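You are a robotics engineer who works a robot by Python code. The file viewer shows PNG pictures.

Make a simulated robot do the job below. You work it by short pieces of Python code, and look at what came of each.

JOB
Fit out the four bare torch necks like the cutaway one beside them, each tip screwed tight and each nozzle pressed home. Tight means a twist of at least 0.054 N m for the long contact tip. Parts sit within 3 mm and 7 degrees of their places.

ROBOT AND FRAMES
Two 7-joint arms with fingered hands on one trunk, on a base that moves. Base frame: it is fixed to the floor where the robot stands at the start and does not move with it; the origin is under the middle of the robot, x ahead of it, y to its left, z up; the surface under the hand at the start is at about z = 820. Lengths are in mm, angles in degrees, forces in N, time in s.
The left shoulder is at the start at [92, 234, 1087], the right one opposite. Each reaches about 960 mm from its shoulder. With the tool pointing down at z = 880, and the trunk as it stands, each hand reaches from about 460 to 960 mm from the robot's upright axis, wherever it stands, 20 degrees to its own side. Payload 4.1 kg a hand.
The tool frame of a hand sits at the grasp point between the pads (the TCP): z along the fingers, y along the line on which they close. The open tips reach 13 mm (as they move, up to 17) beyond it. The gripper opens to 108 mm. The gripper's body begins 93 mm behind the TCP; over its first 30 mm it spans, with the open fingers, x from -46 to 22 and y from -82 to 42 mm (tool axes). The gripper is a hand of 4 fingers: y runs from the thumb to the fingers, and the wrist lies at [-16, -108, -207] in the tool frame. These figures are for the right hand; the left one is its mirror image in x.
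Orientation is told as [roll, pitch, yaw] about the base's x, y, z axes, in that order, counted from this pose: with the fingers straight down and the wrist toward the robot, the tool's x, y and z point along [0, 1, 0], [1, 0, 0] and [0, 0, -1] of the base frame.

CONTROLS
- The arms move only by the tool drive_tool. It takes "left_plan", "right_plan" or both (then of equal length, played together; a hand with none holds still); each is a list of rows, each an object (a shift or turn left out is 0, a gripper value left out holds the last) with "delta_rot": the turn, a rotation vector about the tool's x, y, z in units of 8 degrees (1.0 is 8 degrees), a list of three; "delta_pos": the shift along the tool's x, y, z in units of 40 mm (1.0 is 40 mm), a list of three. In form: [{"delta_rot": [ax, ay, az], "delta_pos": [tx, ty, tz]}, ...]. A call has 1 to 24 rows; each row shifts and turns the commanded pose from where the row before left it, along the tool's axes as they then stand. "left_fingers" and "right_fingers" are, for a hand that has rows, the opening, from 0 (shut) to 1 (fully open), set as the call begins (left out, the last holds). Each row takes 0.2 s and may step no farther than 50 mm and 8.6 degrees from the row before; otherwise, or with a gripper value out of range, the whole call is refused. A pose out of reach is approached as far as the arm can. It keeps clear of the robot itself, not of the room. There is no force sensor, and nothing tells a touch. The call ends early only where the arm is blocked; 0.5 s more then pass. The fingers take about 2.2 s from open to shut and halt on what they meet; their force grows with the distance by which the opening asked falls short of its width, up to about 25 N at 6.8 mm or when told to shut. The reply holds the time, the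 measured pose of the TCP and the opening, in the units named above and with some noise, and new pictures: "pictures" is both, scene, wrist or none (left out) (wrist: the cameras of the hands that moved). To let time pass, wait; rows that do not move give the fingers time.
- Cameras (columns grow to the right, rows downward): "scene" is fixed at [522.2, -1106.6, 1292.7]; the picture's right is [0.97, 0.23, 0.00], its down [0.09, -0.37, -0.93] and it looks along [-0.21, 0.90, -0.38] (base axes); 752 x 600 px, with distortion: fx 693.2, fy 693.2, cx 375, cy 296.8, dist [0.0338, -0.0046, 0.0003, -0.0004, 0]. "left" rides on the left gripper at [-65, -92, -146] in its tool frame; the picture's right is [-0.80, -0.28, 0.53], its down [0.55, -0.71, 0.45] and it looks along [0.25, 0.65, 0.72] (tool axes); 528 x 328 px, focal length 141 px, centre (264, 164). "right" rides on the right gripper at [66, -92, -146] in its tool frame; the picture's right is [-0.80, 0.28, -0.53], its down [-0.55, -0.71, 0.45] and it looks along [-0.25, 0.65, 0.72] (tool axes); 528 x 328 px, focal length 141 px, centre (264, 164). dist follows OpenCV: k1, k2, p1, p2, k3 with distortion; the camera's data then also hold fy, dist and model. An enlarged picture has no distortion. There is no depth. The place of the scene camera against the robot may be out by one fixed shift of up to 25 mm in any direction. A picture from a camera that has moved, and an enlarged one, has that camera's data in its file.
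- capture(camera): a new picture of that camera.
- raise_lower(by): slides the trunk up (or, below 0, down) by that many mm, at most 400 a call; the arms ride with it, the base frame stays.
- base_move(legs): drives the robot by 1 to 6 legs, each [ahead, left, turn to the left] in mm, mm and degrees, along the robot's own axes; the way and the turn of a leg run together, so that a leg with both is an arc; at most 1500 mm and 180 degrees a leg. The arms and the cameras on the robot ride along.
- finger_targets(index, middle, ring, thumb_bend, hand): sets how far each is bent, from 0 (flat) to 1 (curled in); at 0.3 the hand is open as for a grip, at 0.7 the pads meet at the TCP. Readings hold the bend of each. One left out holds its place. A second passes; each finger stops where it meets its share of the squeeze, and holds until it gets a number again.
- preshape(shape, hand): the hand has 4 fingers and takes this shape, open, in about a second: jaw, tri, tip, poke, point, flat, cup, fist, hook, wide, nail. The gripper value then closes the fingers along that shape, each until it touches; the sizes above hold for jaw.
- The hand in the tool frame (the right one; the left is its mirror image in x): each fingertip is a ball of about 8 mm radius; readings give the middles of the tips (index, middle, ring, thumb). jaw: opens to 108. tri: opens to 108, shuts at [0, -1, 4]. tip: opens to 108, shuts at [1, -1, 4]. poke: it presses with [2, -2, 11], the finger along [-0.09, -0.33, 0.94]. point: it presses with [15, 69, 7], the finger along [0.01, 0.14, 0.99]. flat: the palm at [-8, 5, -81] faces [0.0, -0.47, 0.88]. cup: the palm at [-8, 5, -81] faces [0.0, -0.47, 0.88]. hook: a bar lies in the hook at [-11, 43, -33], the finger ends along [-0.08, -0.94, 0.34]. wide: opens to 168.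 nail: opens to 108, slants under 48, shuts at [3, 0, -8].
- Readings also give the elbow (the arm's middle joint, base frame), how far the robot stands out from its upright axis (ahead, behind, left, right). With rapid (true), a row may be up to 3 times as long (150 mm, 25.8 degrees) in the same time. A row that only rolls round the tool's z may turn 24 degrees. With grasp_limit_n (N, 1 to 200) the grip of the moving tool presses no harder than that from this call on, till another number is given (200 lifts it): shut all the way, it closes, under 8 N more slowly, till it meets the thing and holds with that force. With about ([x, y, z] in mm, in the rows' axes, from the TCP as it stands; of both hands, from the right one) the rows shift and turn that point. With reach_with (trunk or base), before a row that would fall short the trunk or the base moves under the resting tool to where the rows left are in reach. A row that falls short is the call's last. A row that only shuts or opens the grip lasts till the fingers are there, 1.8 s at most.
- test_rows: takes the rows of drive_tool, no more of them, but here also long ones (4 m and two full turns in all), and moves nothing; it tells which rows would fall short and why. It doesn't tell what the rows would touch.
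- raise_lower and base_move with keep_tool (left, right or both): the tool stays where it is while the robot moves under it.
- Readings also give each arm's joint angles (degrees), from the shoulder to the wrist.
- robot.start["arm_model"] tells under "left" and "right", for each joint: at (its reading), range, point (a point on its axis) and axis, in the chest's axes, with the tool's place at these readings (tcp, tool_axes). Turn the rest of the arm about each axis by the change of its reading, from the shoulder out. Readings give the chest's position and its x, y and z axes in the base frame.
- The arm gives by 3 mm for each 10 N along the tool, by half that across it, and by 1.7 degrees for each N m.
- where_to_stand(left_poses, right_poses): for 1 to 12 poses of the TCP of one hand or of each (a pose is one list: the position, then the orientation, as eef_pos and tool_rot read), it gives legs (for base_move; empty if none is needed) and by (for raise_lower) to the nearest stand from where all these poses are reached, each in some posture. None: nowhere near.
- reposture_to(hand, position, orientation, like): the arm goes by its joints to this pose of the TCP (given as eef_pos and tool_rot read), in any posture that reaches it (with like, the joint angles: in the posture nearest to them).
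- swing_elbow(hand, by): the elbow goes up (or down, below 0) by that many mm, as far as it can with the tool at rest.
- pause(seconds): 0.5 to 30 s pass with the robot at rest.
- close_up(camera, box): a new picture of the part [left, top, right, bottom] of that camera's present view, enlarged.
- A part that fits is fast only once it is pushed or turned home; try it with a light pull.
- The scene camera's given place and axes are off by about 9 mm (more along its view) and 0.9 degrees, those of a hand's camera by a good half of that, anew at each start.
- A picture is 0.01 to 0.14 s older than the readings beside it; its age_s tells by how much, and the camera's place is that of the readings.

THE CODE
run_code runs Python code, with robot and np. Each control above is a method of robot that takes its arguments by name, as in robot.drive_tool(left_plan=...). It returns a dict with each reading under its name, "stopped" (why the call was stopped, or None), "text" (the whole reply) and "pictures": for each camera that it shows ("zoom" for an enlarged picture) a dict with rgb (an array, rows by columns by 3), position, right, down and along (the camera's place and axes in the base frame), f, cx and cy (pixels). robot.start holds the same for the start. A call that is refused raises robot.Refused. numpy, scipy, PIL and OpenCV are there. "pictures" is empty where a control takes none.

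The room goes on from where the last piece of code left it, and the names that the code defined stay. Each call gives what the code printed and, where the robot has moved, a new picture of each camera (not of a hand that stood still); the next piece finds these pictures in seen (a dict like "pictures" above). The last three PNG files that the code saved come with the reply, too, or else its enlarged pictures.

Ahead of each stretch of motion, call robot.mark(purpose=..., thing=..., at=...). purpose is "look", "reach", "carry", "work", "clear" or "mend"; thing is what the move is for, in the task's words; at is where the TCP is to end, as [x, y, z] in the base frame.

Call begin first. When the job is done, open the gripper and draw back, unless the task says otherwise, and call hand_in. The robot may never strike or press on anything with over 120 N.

Request:
begin()

```text
The code runs in /workdir/runs/start0.
time_s: 0.0
left_eef_pos: [646.5, 131.7, 1137.4]
left_tool_rot: [0.1, 0.1, 0.0]
left_grip_width: 107.7
left_shape: jaw
left_bend: [0.3, 0.3, 0.3, 0.3]
left_fingertips: [[-8.4, 60.5, 3.9], [9.6, 62.0, 4.5], [28.1, 61.8, 0.7], [7.2, -60.9, 1.9]]
left_joint angles: [83.9, 45.2, -35.7, 109.3, 65.5, -113.8, 66.4]
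left_elbow: [438.3, 392.6, 1124.2]
right_eef_pos: [588.7, -330.3, 1214.6]
right_tool_rot: [0.1, 0.1, 0.0]
right_grip_width: 107.6
right_shape: jaw
right_bend: [0.3, 0.3, 0.3, 0.3]
right_fingertips: [[9.1, 60.8, 3.3], [-9.3, 61.7, 4.2], [-27.9, 62.4, -0.1], [-6.5, -61.2, 2.3]]
right_joint angles: [89.2, 75.9, -35.1, 86.0, -98.0, 103.5, -151.3]
right_elbow: [303.4, -527.9, 1204.5]
trunk travel left (down, up): [-575.0, 365.0]
robot x, y, heading: [-2.2, 0.4, -0.0]
stands out: [728.0, 289.0, 471.0, 609.0]
chest position: [4.0, -2.1, 1068.4]
chest axes: [[1.0, 0.0, -0.0043], [0.0, 1.0, 0.0009], [0.0043, -0.0009, 1.0]]
at 0 s; pictures: scene, right, left
```

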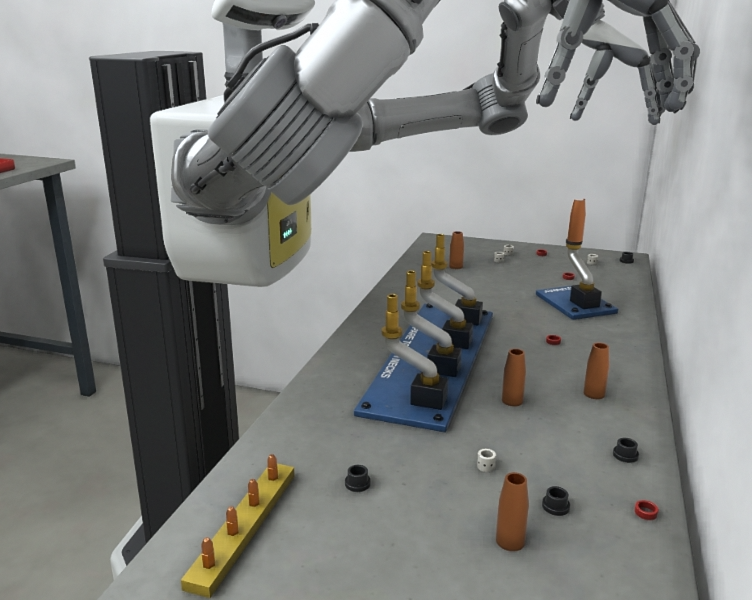

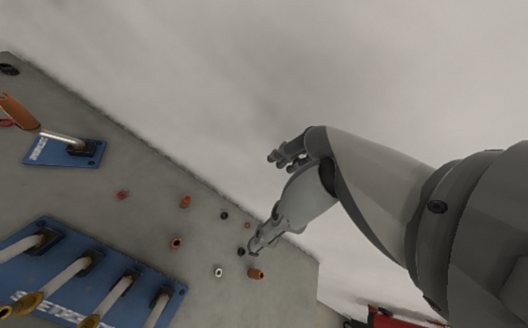

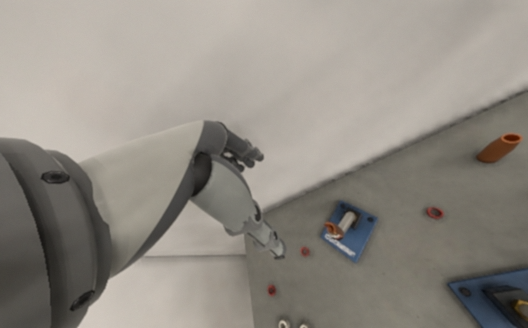

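```python
import json
from PIL import Image
print(robot.start.keys())
for k,v in robot.start['pictures'].items():
    print(k,{a:(b if a!='rgb' else b.shape) for a,b in v.items()})
print(json.dumps(robot.start['arm_model']))
r=robot.close_up(camera='scene',box=[520,185,645,325])
print(r['text'])
z=r['pictures']['zoom']; print({a:(b if a!='rgb' else b.shape) for a,b in z.items()})
r=robot.close_up(camera='scene',box=[350,220,520,440])
r=robot.close_up(camera='scene',box=[170,440,390,600])
```

```text
dict_keys(['stopped', 'text', 'time_s', 'left_eef_pos', 'left_tool_rot', 'left_grip_width', 'left_shape', 'left_bend', 'left_fingertips', 'left_joint angles', 'left_elbow', 'right_eef_pos', 'right_tool_rot', 'right_grip_width', 'right_shape', 'right_bend', 'right_fingertips', 'right_joint angles', 'right_elbow', 'trunk travel left (down, up)', 'robot x, y, heading', 'stands out', 'chest position', 'chest axes', 'pictures', 'arm_model'])
scene {'position': array([  522.2, -1106.6,  1292.7]), 'right': array([0.9741, 0.226 , 0.    ]), 'down': array([ 0.0857, -0.3692, -0.9254]), 'along': array([-0.2092,  0.9015, -0.379 ]), 'f': 693.2, 'cx': 375.0, 'cy': 296.8, 'fy': 693.2, 'dist': array([ 0.0338, -0.0046,  0.0003, -0.0004,  0.    ]), 'model': 'radial', 'age_s': 0.021, 'rgb': (600, 752, 3)}
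right {'position': array([ 497.7, -264.8, 1360.8]), 'right': array([ 0.2848, -0.7981,  0.5309]), 'down': array([-0.7056, -0.5494, -0.4474]), 'along': array([ 0.6488, -0.2474, -0.7197]), 'f': 141.2, 'cx': 264.0, 'cy': 164.0, 'age_s': 0.024, 'rgb': (328, 528, 3)}
left {'position': array([ 553.6,   65.2, 1284.1]), 'right': array([-0.2833, -0.7986, -0.531 ]), 'down': array([-0.7069,  0.548 , -0.4471]), 'along': array([ 0.6481,  0.2487, -0.7198]), 'f': 141.2, 'cx': 264.0, 'cy': 164.0, 'age_s': 0.02, 'rgb': (328, 528, 3)}
{"left": {"at": [83.94, 45.2, -35.68, 109.32, 65.53, -113.78, 66.45], "range": [[-66.0, 170.0], [-23.0, 147.0], [-147.0, 147.0], [2.0, 144.0], [-164.0, 164.0], [-115.0, 115.0], [-172.0, 172.0]], "point": [[65.4, 166.6, 0.4], [86.9, 234.5, 19.1], [187.7, 289.2, 25.1], [434.2, 394.1, 58.1], [468.8, 312.1, 123.3], [526.4, 150.0, 281.5], [559.8, 150.0, 237.8]], "axis": [[0.0013, -0.9556, -0.2947], [0.1015, -0.293, 0.9507], [-0.8777, -0.4763, -0.0531], [0.3212, -0.5025, -0.8027], [-0.0452, 0.8385, -0.543], [-0.7278, -0.4, -0.557], [-0.6079, 0.0006, 0.794]], "slides": [false, false, false, false, false, false, false], "tcp": [636.2, 133.6, 75.4], "tool_axes": [[0.0, 1.0, -0.0007], [1.0, 0.0, 0.0077], [0.0077, -0.0007, -1.0]]}, "right": {"at": [89.24, 75.93, -35.15, 86.04, -97.96, 103.54, -151.32], "range": [[-66.0, 170.0], [-23.0, 147.0], [-147.0, 147.0], [2.0, 144.0], [-164.0, 164.0], [-115.0, 115.0], [-172.0, 172.0]], "point": [[65.4, -164.7, 0.7], [87.0, -231.9, 21.4], [146.5, -325.9, 50.0], [301.1, -528.7, 138.4], [372.7, -506.2, 219.1], [467.9, -344.0, 358.0], [501.3, -344.1, 314.3]], "axis": [[-0.0013, -0.9551, 0.2964], [-0.0092, -0.2963, -0.955], [0.5178, -0.8185, 0.249], [-0.6942, -0.2319, 0.6815], [0.5346, 0.4679, 0.7038], [-0.3813, 0.8767, -0.2932], [0.6081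, -0.001, -0.7938]], "slides": [false, false, false, false, false, false, false], "tcp": [577.8, -328.1, 151.9], "tool_axes": [[-0.0003, 1.0, -0.0015], [1.0, 0.0003, 0.0079], [0.0079, -0.0015, -1.0]]}}
4.29 times; it has an f, cx and cy of its own
{'position': array([  522.2, -1106.6,  1292.7]), 'right': array([0.9741, 0.226 , 0.    ]), 'down': array([ 0.0857, -0.3692, -0.9254]), 'along': array([-0.2092,  0.9015, -0.379 ]), 'f': 2971.8, 'cx': -510.4, 'cy': 478.3, 'age_s': 0.021, 'rgb': (599, 752, 3)}
at 0 s; pictures: 002_zoom.png, 003_zoom.png, 004_zoom.png
```

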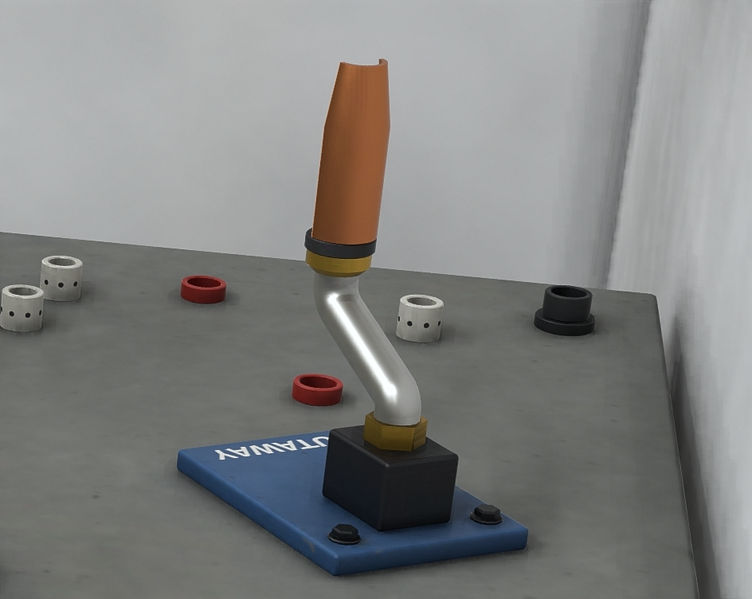

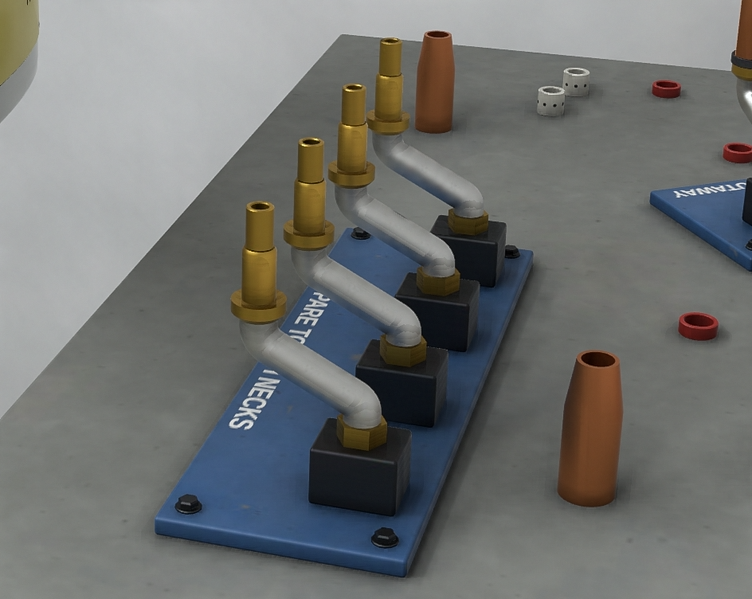

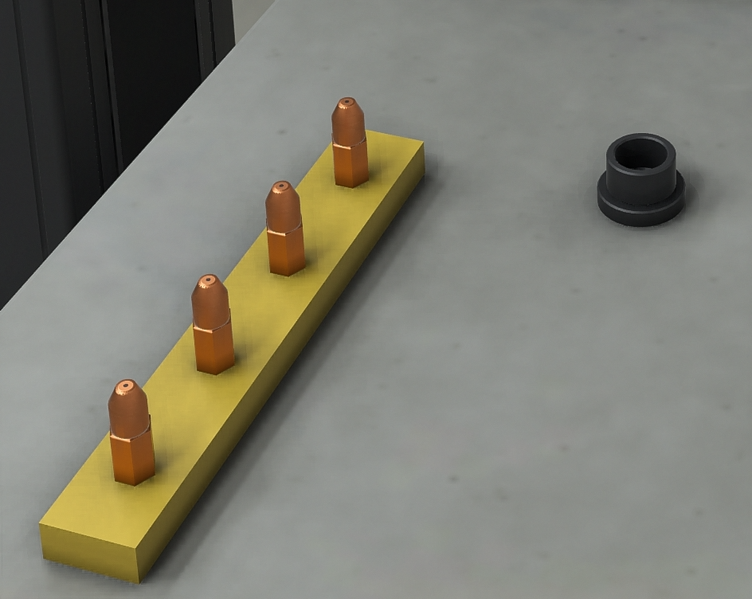

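```python
r=robot.close_up(camera='left',box=[305,195,393,265])
r=robot.close_up(camera='right',box=[0,80,120,180])
r=robot.close_up(camera='scene',box=[460,420,685,600])
```

```text
at 0 s; pictures: 005_zoom.png, 006_zoom.png, 007_zoom.png
```

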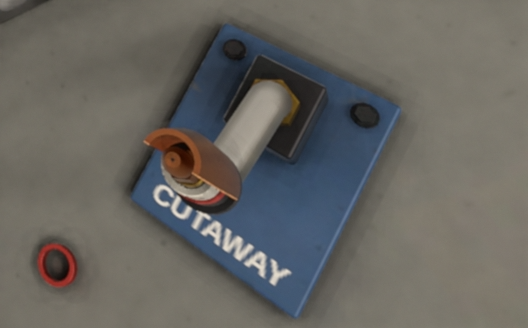

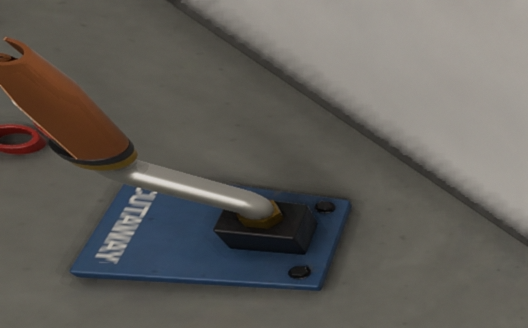

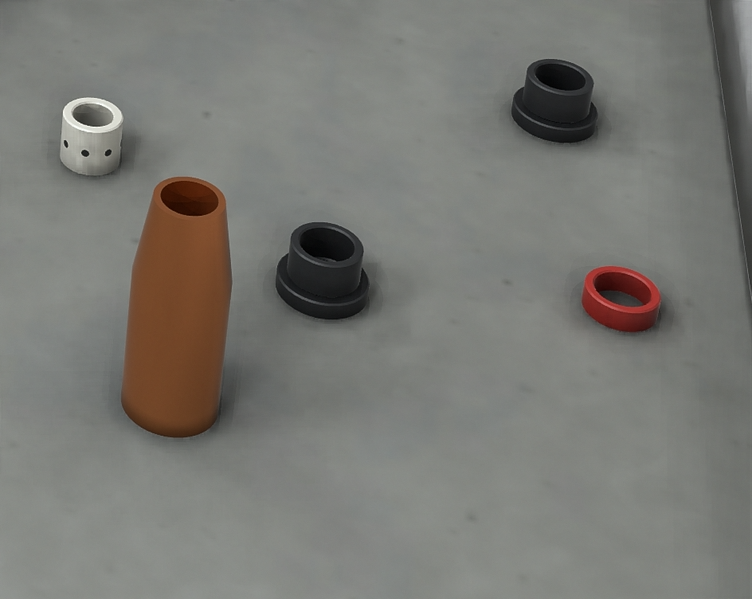

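```python
import cv2, pickle, os
from scipy.spatial.transform import Rotation as Rot
from scipy.optimize import least_squares
np.set_printoptions(precision=2,suppress=True,linewidth=150)
R0=np.array([[0,1,0],[1,0,0],[0,0,-1.]]).T
def rpy2R(rpy): return Rot.from_euler('xyz',rpy,degrees=True).as_matrix()@R0
def R2rpy(R): return Rot.from_matrix(R@R0.T).as_euler('xyz',degrees=True)
def camR(c):
    M=np.array([c['right'],c['down'],c['along']],float)
    u,s,vt=np.linalg.svd(M); return u@vt   # world->cam
def proj(c,P):
    q=(np.asarray(P,float)-c['position'])@camR(c).T
    return np.stack([c['cx']+c['f']*q[...,0]/q[...,2],c['cy']+c['f']*q[...,1]/q[...,2]],-1)
def ray(c,uv):
    d=camR(c).T@np.array([(uv[0]-c['cx'])/c['f'],(uv[1]-c['cy'])/c['f'],1.]); return d/np.linalg.norm(d)
def onz(c,uv,z):
    d=ray(c,uv); return c['position']+d*(z-c['position'][2])/d[2]
def tri(obs):
    A=np.zeros((3,3));b=np.zeros(3)
    for c,uv in obs:
        d=ray(c,uv);M=np.eye(3)-np.outer(d,d);A+=M;b+=M@c['position']
    P=np.linalg.solve(A,b)
    return P,[float(np.linalg.norm(np.cross(P-c['position'],ray(c,uv)))) for c,uv in obs]
def save(img,name): Image.fromarray(np.asarray(img).astype(np.uint8)).save(name)
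SZ={'scene':(752,600),'left':(528,328),'right':(528,328)}
def zoom(cam,box):
    return robot.close_up(camera=cam,box=[float(b) for b in box])['pictures']['zoom']
def mosaic(cam,box=None,S=6):
    W,H=SZ[cam]
    if box is None: box=[0,0,W,H]
    f0={'scene':693.2}.get(cam,141.2); cx0,cy0={'scene':(375,296.8)}.get(cam,(264,164))
    tw,th=W/S,H/S
    out=np.zeros((int((box[3]-box[1])*S),int((box[2]-box[0])*S),3),np.uint8)
    C=dict(f=f0*S,cx=(cx0-box[0])*S,cy=(cy0-box[1])*S)
    nx=int(np.ceil((box[2]-box[0])/(tw*.92)));ny=int(np.ceil((box[3]-box[1])/(th*.92)))
    xs=np.linspace(box[0],box[2]-tw,nx) if nx>1 else [box[0]]; ys=np.linspace(box[1],box[3]-th,ny) if ny>1 else [box[1]]
    for y in ys:
        for x in xs:
            x=min(max(x,0),W-tw);y_=min(max(y,0),H-th)
            z=zoom(cam,[x,y_,x+tw,y_+th])
            s=C['f']/z['f']
            M=np.array([[s,0,C['cx']-s*z['cx']],[0,s,C['cy']-s*z['cy']]])
            w=cv2.warpAffine(z['rgb'],M,(out.shape[1],out.shape[0]),flags=cv2.INTER_CUBIC,borderMode=cv2.BORDER_REPLICATE)
            m=cv2.warpAffine(np.ones(z['rgb'].shape[:2],np.uint8),M,(out.shape[1],out.shape[0]),flags=cv2.INTER_NEAREST)>0
            out[m]=w[m]
    for k in ['position','right','down','along']: C[k]=z[k]
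    C['rgb']=out; C['cam']=cam
    return C
import time
t=time.time()
z=zoom('left',[100,100,188,154.67]);print({a:(b if a!='rgb' else b.shape) for a,b in z.items()},time.time()-t)
z=zoom('left',[100.5,100.5,188.5,155.17]);print({a:(b if a!='rgb' else b.shape) for a,b in z.items()},time.time()-t)
M0s=mosaic('scene',[160,180,720,600]);print(time.time()-t)
M0l=mosaic('left',[200,80,528,328]);M0r=mosaic('right',[0,40,340,328]);print(time.time()-t)
save(M0s['rgb'],'s.png');save(M0l['rgb'],'l.png');save(M0r['rgb'],'r.png')
print(os.getcwd())
```

```text
{'position': array([ 553.6,   65.2, 1284.1]), 'right': array([-0.28, -0.8 , -0.53]), 'down': array([-0.71,  0.55, -0.45]), 'along': array([ 0.65,  0.25, -0.72]), 'f': 846.8, 'cx': 983.6, 'cy': 383.8, 'age_s': 0.02, 'rgb': (328, 528, 3)} 0.8967928886413574
{'position': array([ 553.6,   65.2, 1284.1]), 'right': array([-0.28, -0.8 , -0.53]), 'down': array([-0.71,  0.55, -0.45]), 'along': array([ 0.65,  0.25, -0.72]), 'f': 846.8, 'cx': 980.6, 'cy': 380.8, 'age_s': 0.02, 'rgb': (328, 528, 3)} 1.5729892253875732
61.384509325027466
124.21228265762329
/workdir/runs/start0
at 0 s; pictures: l.png
```

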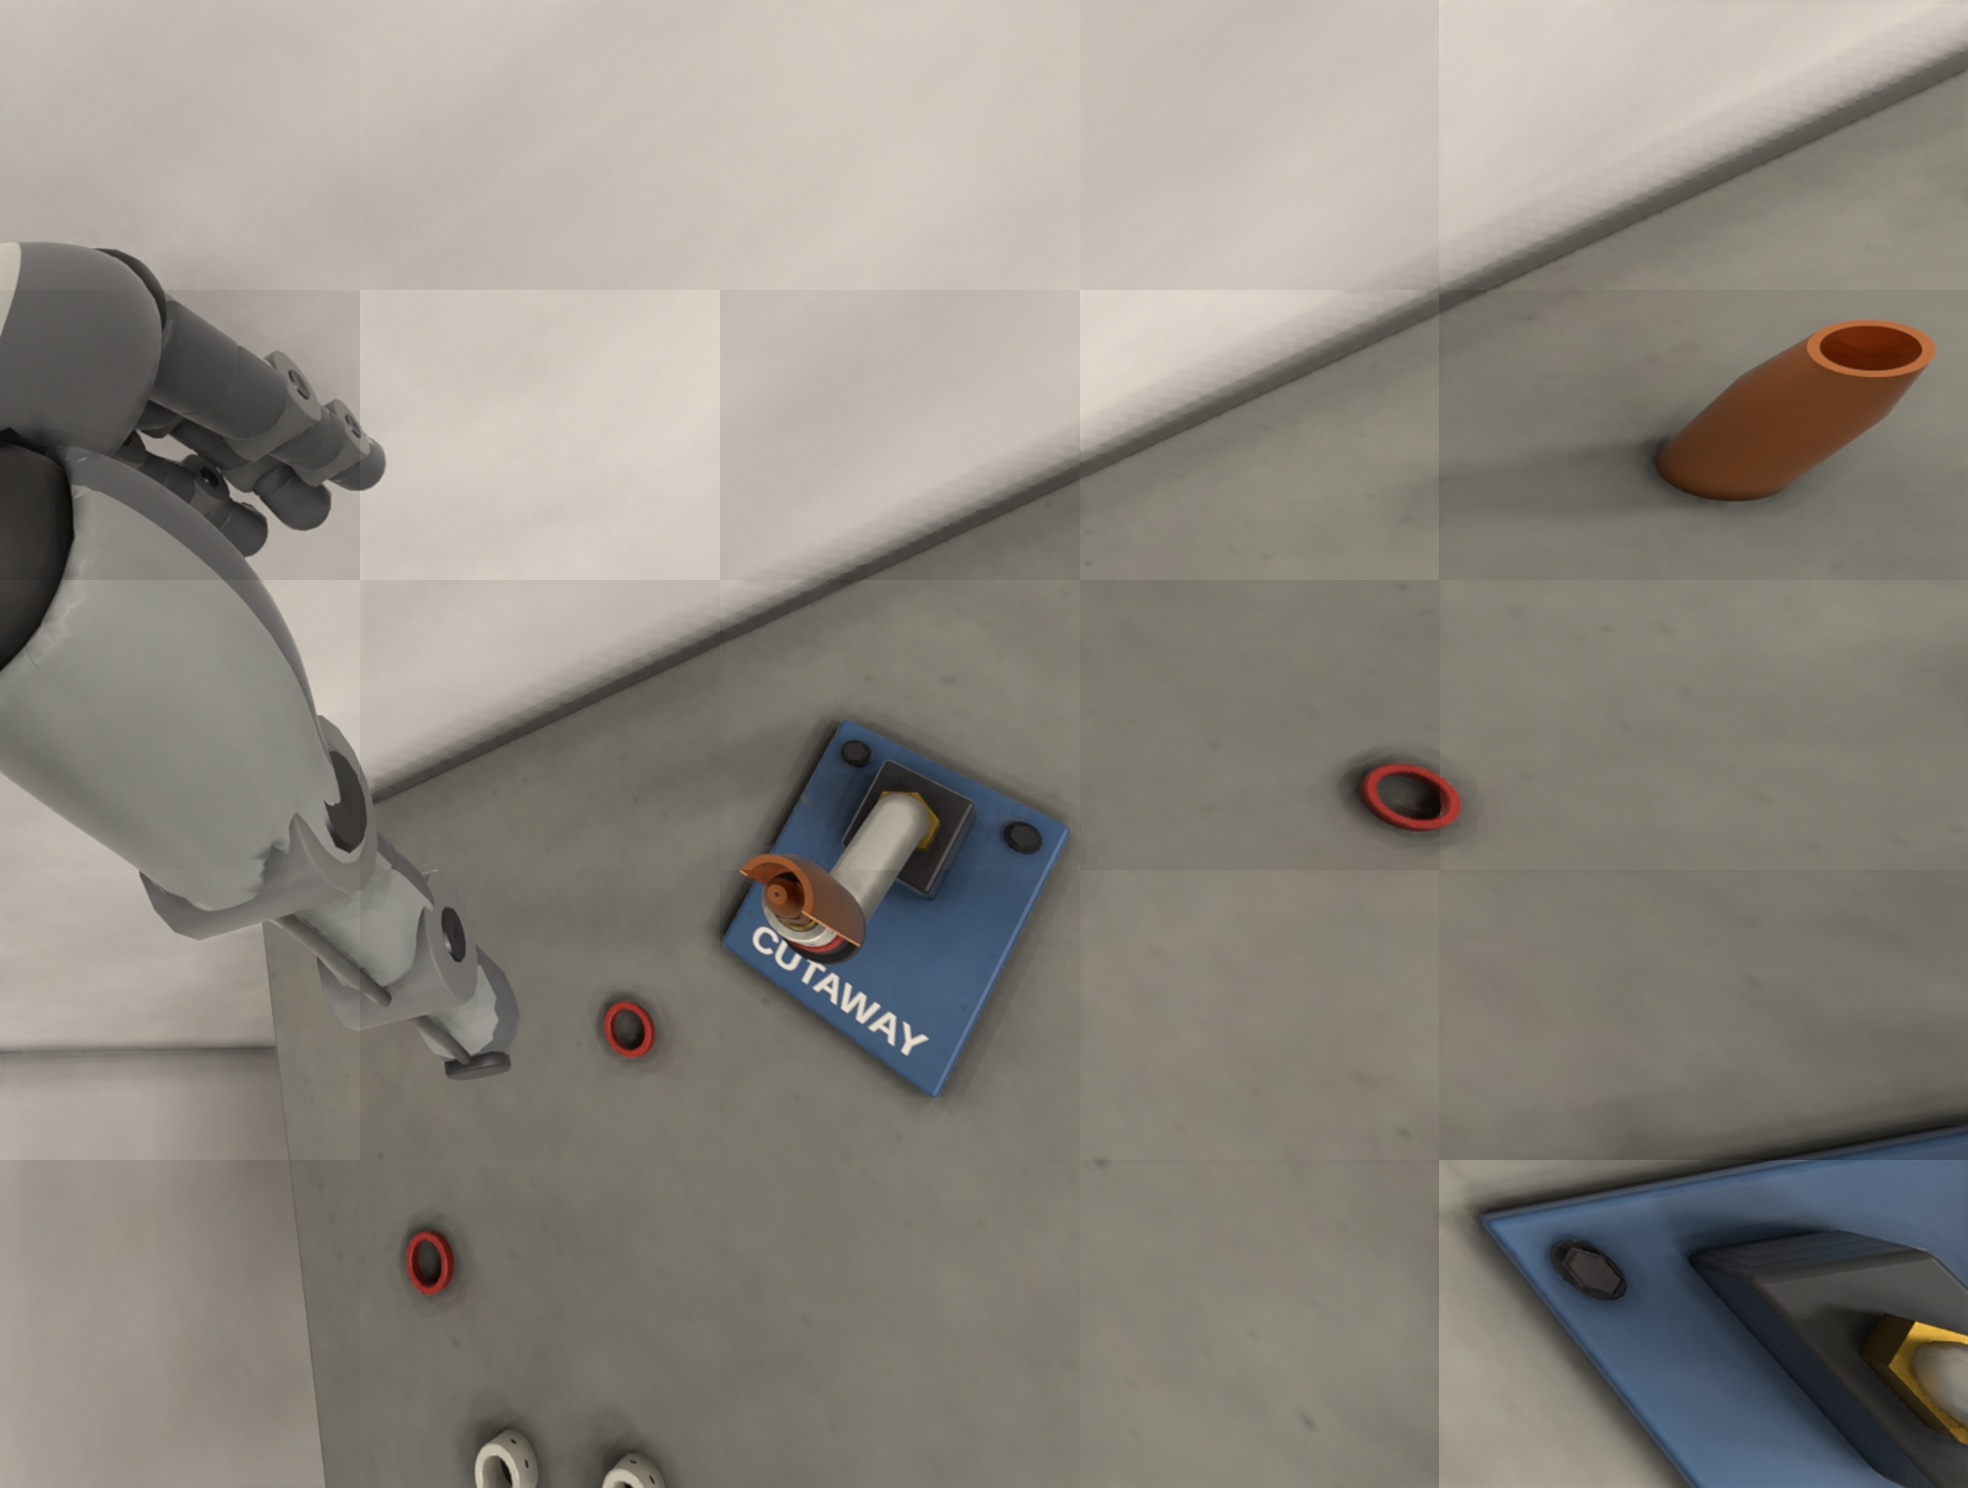

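View /workdir/runs/start0/r.png

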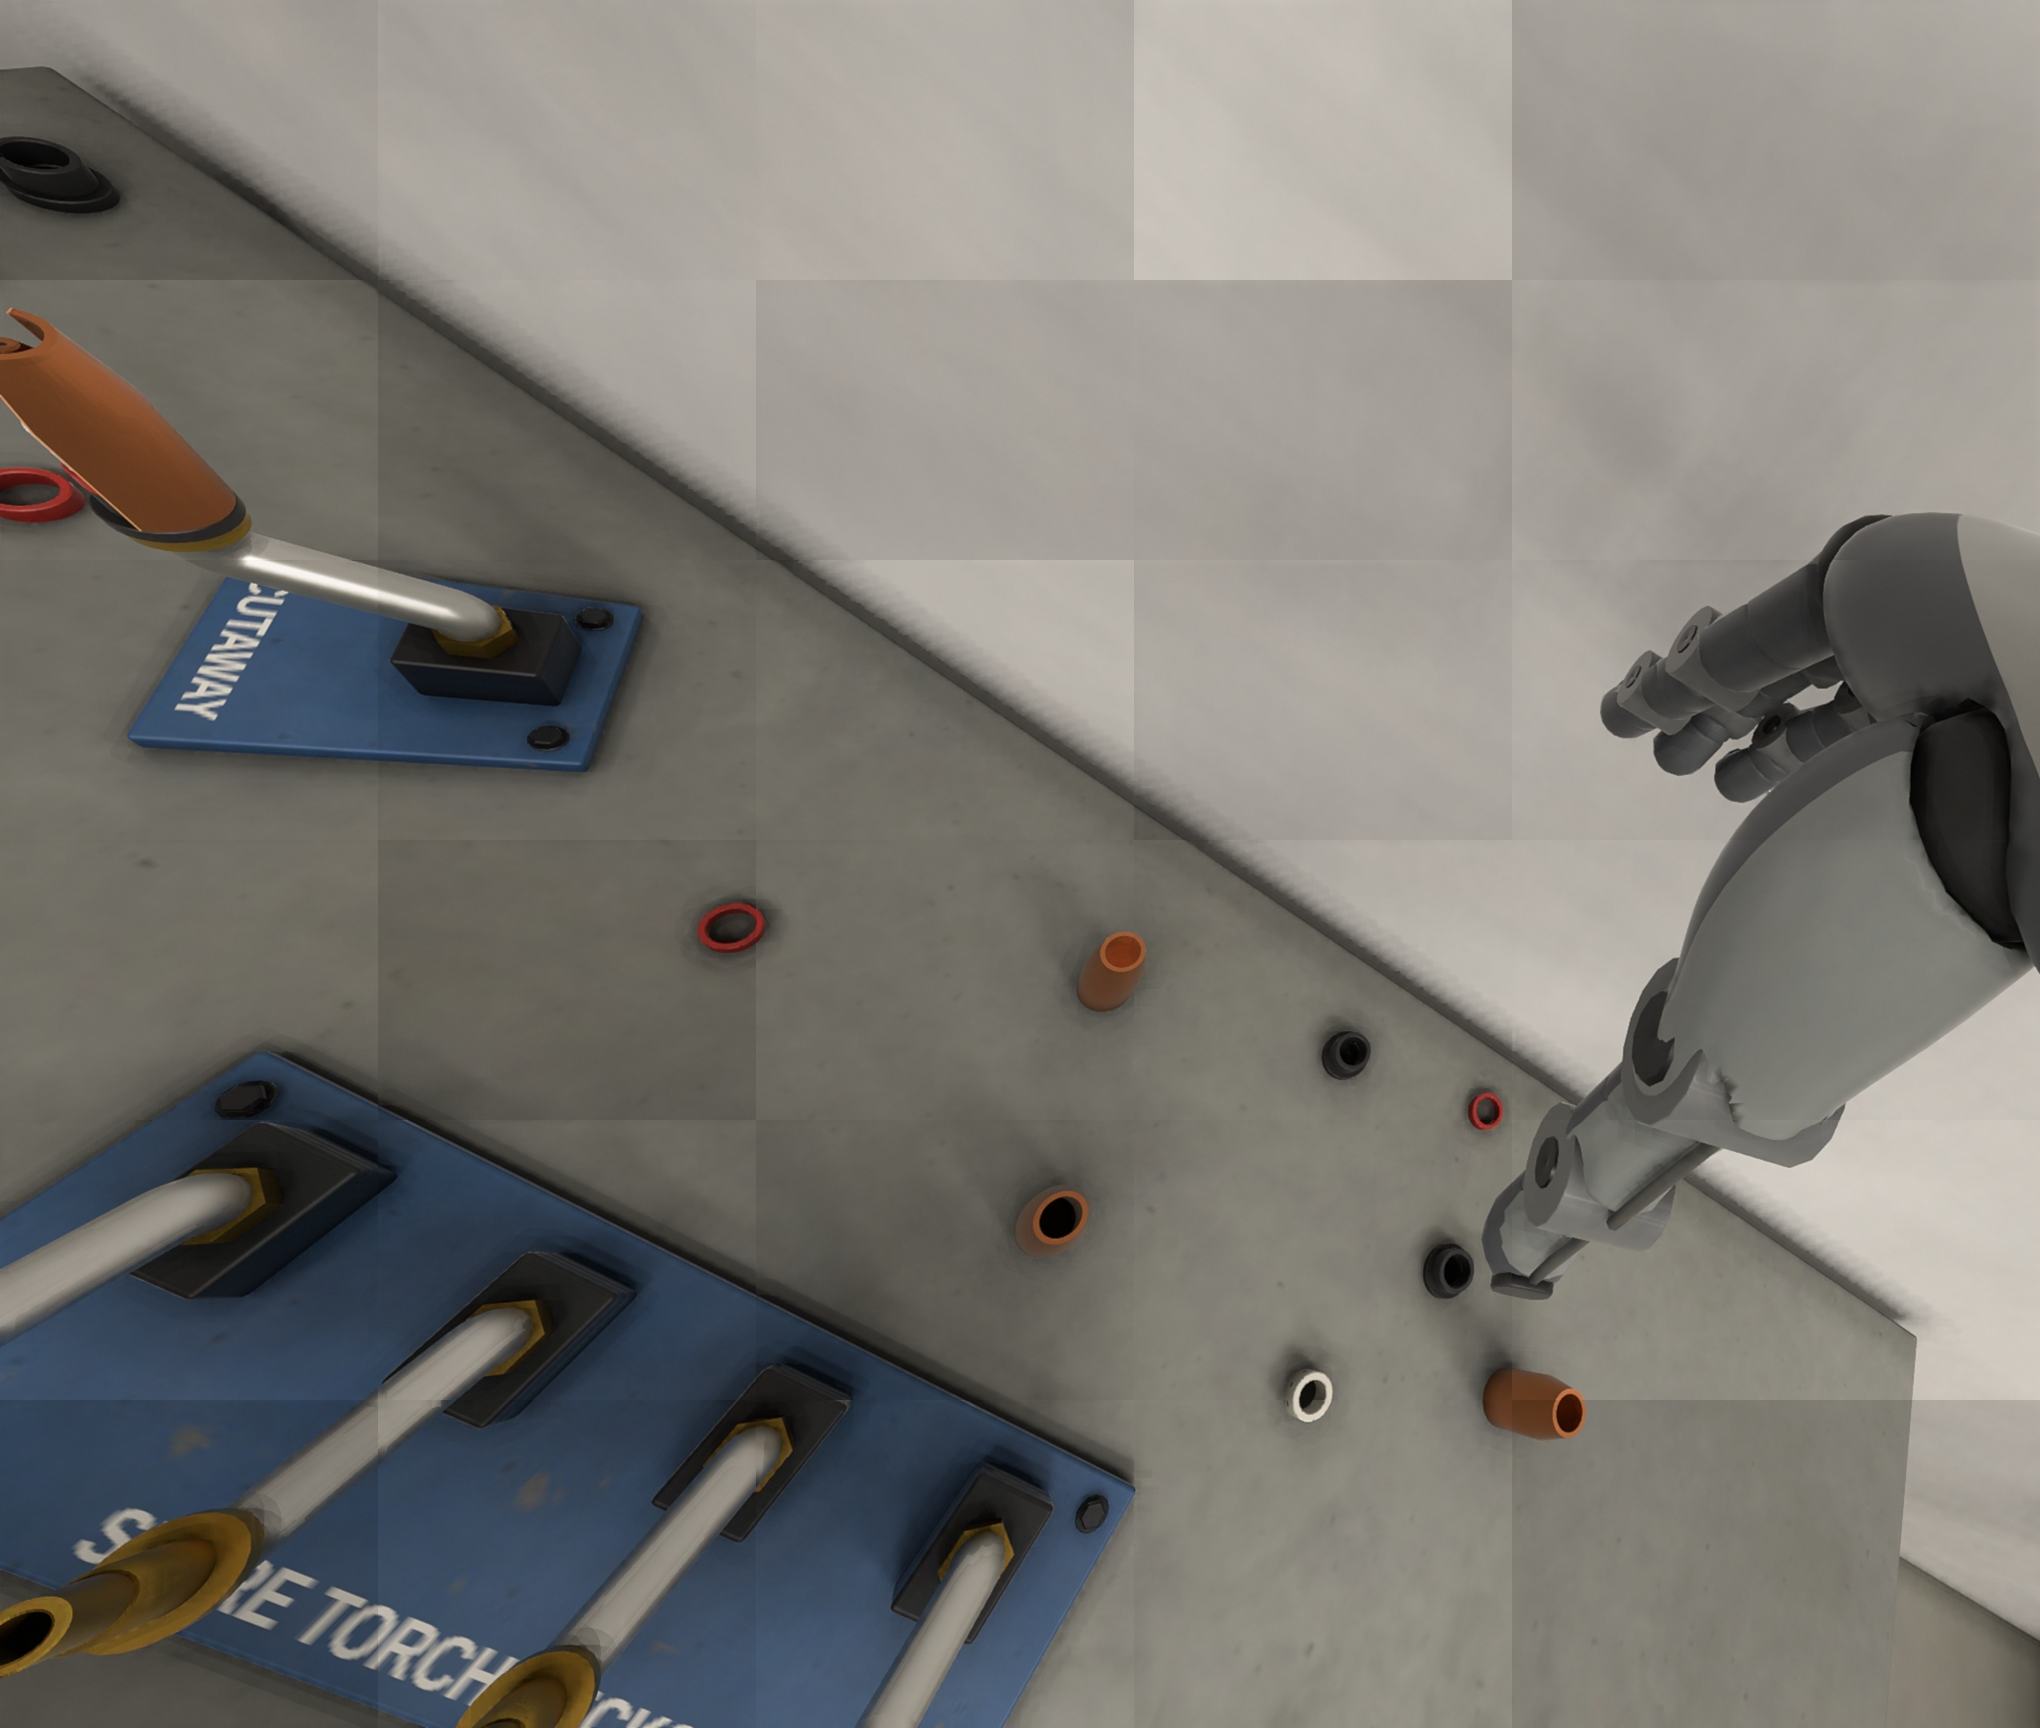

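```python
def crop(C,box,s=1):
    im=C['rgb'][int(box[1]):int(box[3]),int(box[0]):int(box[2])]
    return cv2.resize(im,None,fx=s,fy=s,interpolation=cv2.INTER_CUBIC)
save(crop(M0l,[720,830,900,990],4),'a.png')
save(cv2.resize(M0s['rgb'],None,fx=.5,fy=.5,interpolation=cv2.INTER_AREA),'b.png')
```

```text
at 0 s; pictures: a.png, b.png
```

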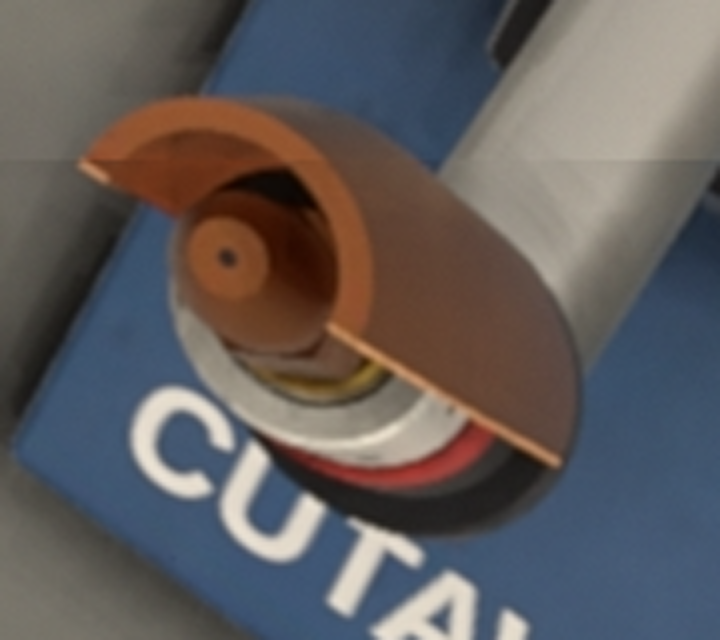

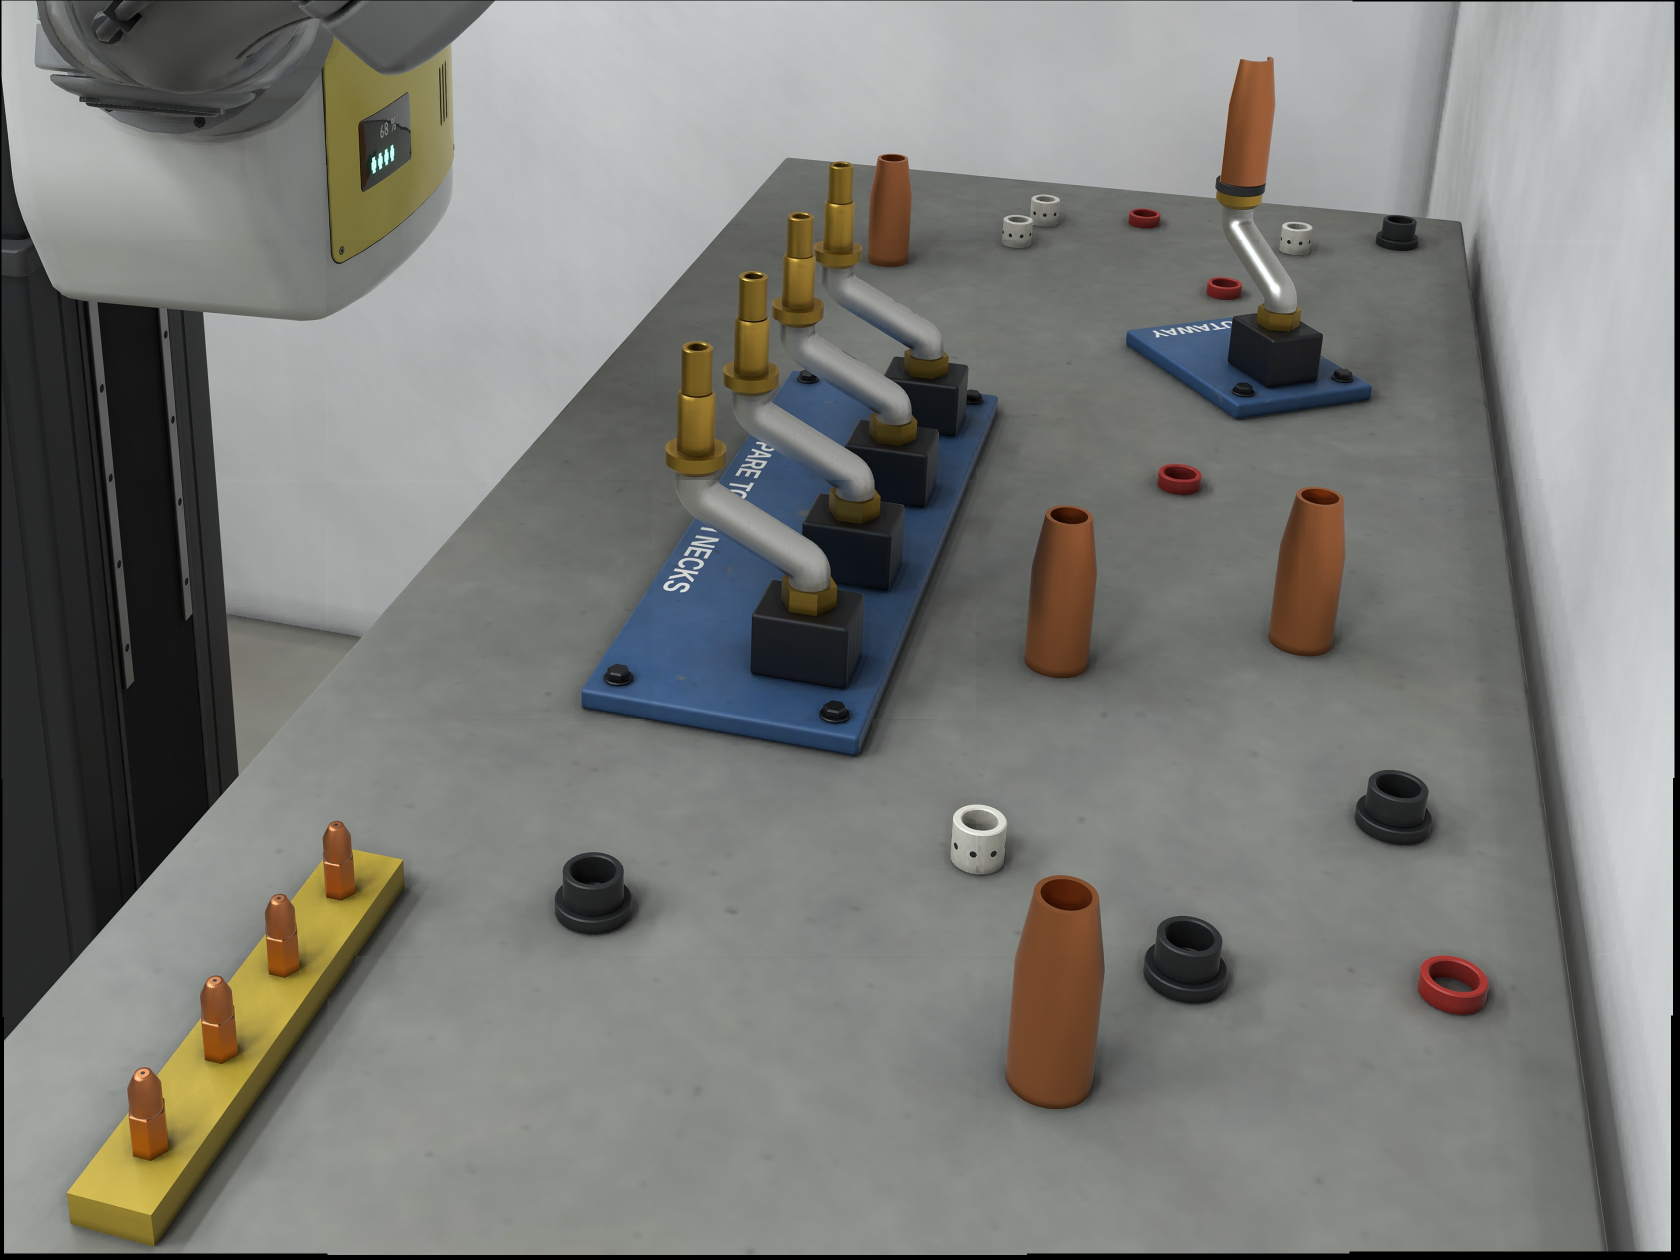

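```python
S={'K1':(593,868),'K2':(1189,934),'K3':(1397,786),'K4':(1400,221),'W1':(979,819),'W2':(1018,221),'W3':(1045,201),'W4':(1297,228),
'R1':(1453,975),'R2':(1179,473),'R3':(1224,284),'R4':(1144,214),'N1':(1066,893),'N2':(1069,514),'N3':(1319,496),'N4':(892,158),
'A':(697,347),'B':(753,276),'C':(801,216),'D':(841,165),'T1':(143,1073),'T2':(215,981),'T3':(279,898),'T4':(336,825),
'b1':(1243,387),'b2':(1344,373),'b3':(974,394),'b4':(835,708),'c1':(1127,332),'c2':(1237,405),'c3':(1371,387),'c4':(997,396),'c5':(859,739),'t1':(1461,222)}
S={k:(2*v[0]+.5,2*v[1]+.5) for k,v in S.items()}
Rr={'K2':(1453,1270),'K3':(1352,1053),'K4':(35,155),'W1':(1313,1395),'R1':(1487,1111),'R2':(731,927),'R3':(25,490),'N1':(1569,1413),'N2':(1060,1217),'N3':(1123,951),'C':(22,1634),
'c1':(130,738),'c2':(587,767),'c3':(643,607),'c4':(265,1050),'c5':(1135,1490),'b2':(595,617),'b1':(547,736),'b3':(243,1098),'b4':(1091,1513),'t1':(48,67)}
Ll={'R2':(1411,796),'R3':(628,1029),'R4':(428,1263),'N3':(1871,348),'W3':(503,1467),'b2':(856,752),'b1':(1023,837),'b3':(1591,1270),'c1':(935,1097),'c2':(1069,829),'c3':(843,720),'c4':(1481,1217)}
for k in S:
    obs=[(M0s,S[k])]+([(M0r,Rr[k])] if k in Rr else [])+([(M0l,Ll[k])] if k in Ll else [])
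    if len(obs)>1:
        P,e=tri(obs);print(k,P,np.array(e))
    else: print(k,'z835',onz(M0s,S[k],835))
```

```text
K1 z835 [ 362.93 -502.86  835.  ]
K2 [ 575.58 -491.34  834.6 ] [3.29 3.29]
K3 [ 654.38 -381.74  835.23] [3.37 3.37]
K4 [728.29 343.24 832.05] [6. 6.]
W1 [ 500.29 -441.41  835.39] [3.99 3.99]
W2 z835 [465.76 267.03 835.  ]
W3 [483.25 330.28 829.91] [2.25 2.25]
W4 z835 [650.96 294.86 835.  ]
R1 [ 664.58 -480.79  825.66] [3.49 3.49]
R2 [574.82 -93.75 826.23] [3.32 6.02 3.01]
R3 [606.79 209.38 823.28] [4.81 6.54 1.78]
R4 [552.07 347.41 820.19] [1.55 1.55]
N1 [ 532.15 -554.66  890.42] [3.13 3.13]
N2 [ 522.58 -286.84  889.64] [3.68 3.68]
N3 [ 626.6  -245.31  892.59] [3.39 6.05 3.54]
N4 z835 [364.27 394.32 835.  ]
A z835 [298.17  -6.35 835.  ]
B z835 [308.54 118.85 835.  ]
C [ 381.67 -147.15  966.7 ] [3.66 3.66]
D z835 [329.51 368.09 835.  ]
T1 z835 [ 251.49 -637.19  835.  ]
T2 z835 [ 255.46 -591.3   835.  ]
T3 z835 [ 259.16 -544.8   835.  ]
T4 z835 [ 263.05 -499.03  835.  ]
b1 [610.56  17.71 831.56] [3.85 6.12 2.41]
b2 [667.39  51.71 831.6 ] [3.76 5.69 2.02]
b3 [462.65 -28.4  832.01] [2.51 5.97 3.93]
b4 [ 435.59 -369.22  830.12] [3.84 3.84]
c1 [545.85 103.49 825.37] [3.77 6.29 2.65]
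c2 [607.32   0.59 826.85] [3.69 6.16 2.51]
c3 [683.66  47.53 826.36] [4.92 6.61 1.73]
c4 [476.11 -17.13 826.88] [3.53 6.28 2.95]
c5 [ 447.04 -383.18  825.78] [3.28 3.28]
t1 [778.5  408.2  813.96] [5.89 5.89]
at 0 s; pictures: none, as the robot has not moved
```

```python
def rectify(C,P,half=(20,20),s=16,grid=5,up=np.array([0,0,1.]),off=0):
    # view of the vertical plane through P facing the camera, in mm
    P=np.array(P,float);d=P-C['position'];ex=np.cross(d,up);ex/=np.linalg.norm(ex)
    u=np.arange(-half[0]*s,half[0]*s)/s;v=-np.arange(-half[1]*s,half[1]*s)/s
    G=P+u[None,:,None]*ex+v[:,None,None]*up
    uv=proj(C,G).astype(np.float32)
    im=cv2.remap(C['rgb'],uv[...,0],uv[...,1],cv2.INTER_CUBIC)
    if grid:
        for a in range(-int(half[0])//grid*grid,int(half[0])+1,grid):
            for b in range(-int(half[1])//grid*grid,int(half[1])+1,grid):
                cv2.circle(im,(int((a+half[0])*s),int((half[1]-b)*s)),1,(0,255,255),-1)
    return im
def gam(im,g=.6): return (255*(im/255.)**g).astype(np.uint8)
ims=[rectify(M0s,onz(M0s,S['K2'],835)-[0,0,8],(20,20),12),rectify(M0s,onz(M0s,S['W1'],835)-[0,0,8],(20,20),12),rectify(M0s,onz(M0s,S['R1'],826)-[0,0,3],(20,20),12)]
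save(gam(np.hstack(ims)),'a.png')
ims=[rectify(M0s,onz(M0s,S['A'],967)-[0,0,25],(20,40),10),rectify(M0s,onz(M0s,S['N1'],890)-[0,0,35],(20,40),10),rectify(M0s,onz(M0s,S['T1'],860)-[0,0,15],(20,40),10)]
save(gam(np.hstack(ims),.8),'b.png')
print([onz(M0s,S[k],967) for k in 'ABCD'])
```

```text
[array([ 362.78, -323.66,  967.  ]), array([ 370.16, -234.57,  967.  ]), array([ 377.86, -145.47,  967.  ]), array([385.08, -57.21, 967.  ])]
at 0 s; pictures: a.png, b.png
```

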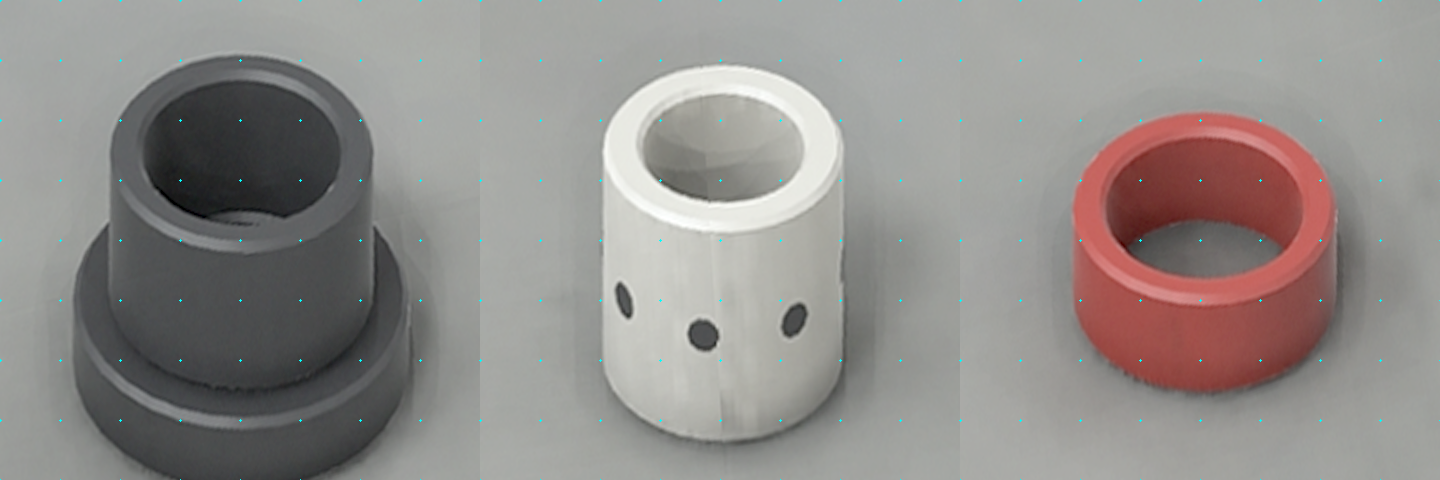

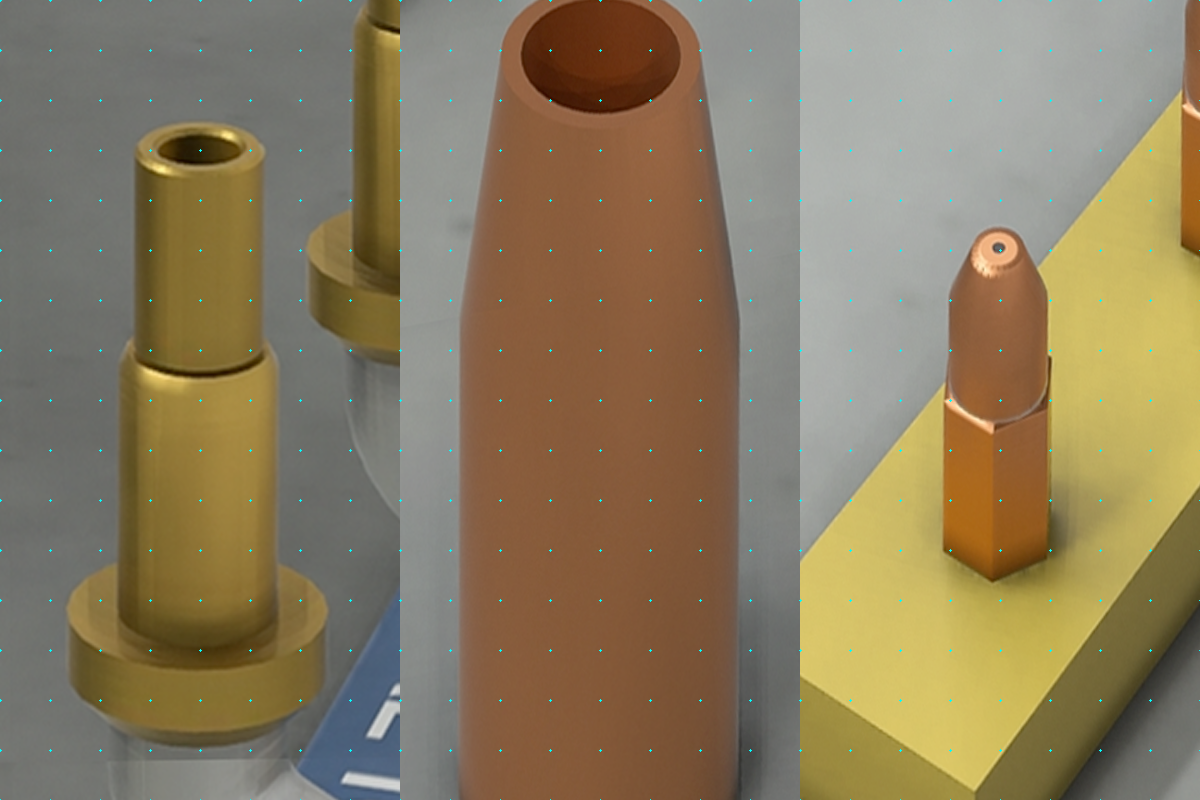

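```python
AM=robot.start['arm_model']
def fk(hand,q,full=False):
    m=AM[hand];R=np.eye(3);t=np.zeros(3);pts=[]
    for i in range(7):
        p=np.array(m['point'][i]);a=np.array(m['axis'][i]);a/=np.linalg.norm(a)
        pts.append(R@p+t)
        Ri=Rot.from_rotvec(a*np.radians(q[i]-m['at'][i])).as_matrix()
        t=R@(p-Ri@p)+t;R=R@Ri
    P=R@np.array(m['tcp'])+t;A=R@np.array(m['tool_axes']).T
    return (P,A,np.array(pts)) if full else (P,A)
def ik(hand,P,R,q0,chest,w=0.02):
    rg=np.array(AM[hand]['range']);lo=rg[:,0]+2;hi=rg[:,1]-2
    def f(q):
        p,A=fk(hand,q)
        return np.r_[p+chest-P,Rot.from_matrix(A@R.T).as_rotvec()*200,w*(q-q0)]
    s=least_squares(f,np.clip(q0,lo+.1,hi-.1),bounds=(lo,hi),max_nfev=60)
    return s.x,np.linalg.norm(s.fun[:6])
c=robot.capture(camera='right');print(c.keys(),c['text'])
def pose(p,yaw): return [float(x) for x in p]+[0,0,float(yaw)]
rp=[pose([363,-324,1020],0),pose([385,-57,1020],20),pose([385,-57,935],20),pose([363,-503,835],0),pose([654,-382,835],0),pose([664,-481,830],0),pose([575,-94,830],20),pose([262,-640,850],-40),pose([272,-505,850],-30),pose([532,-555,870],0)]
lp=[pose([363,-324,1020],-50),pose([385,-57,935],-30),pose([728,343,835],0),pose([552,347,830],0),pose([465,267,835],0),pose([395,215,870],0),pose([607,209,830],0)]
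print(robot.where_to_stand(left_poses=lp,right_poses=rp)['text'])
print(onz(M0s,S['N4'],890))
```

```text
dict_keys(['stopped', 'text', 'taken', 'pictures']) taken
legs: [[0.0, -75.0, 0.0]]
by: -200.0
[383.25 213.96 890.  ]
at 0 s; pictures: scene
```

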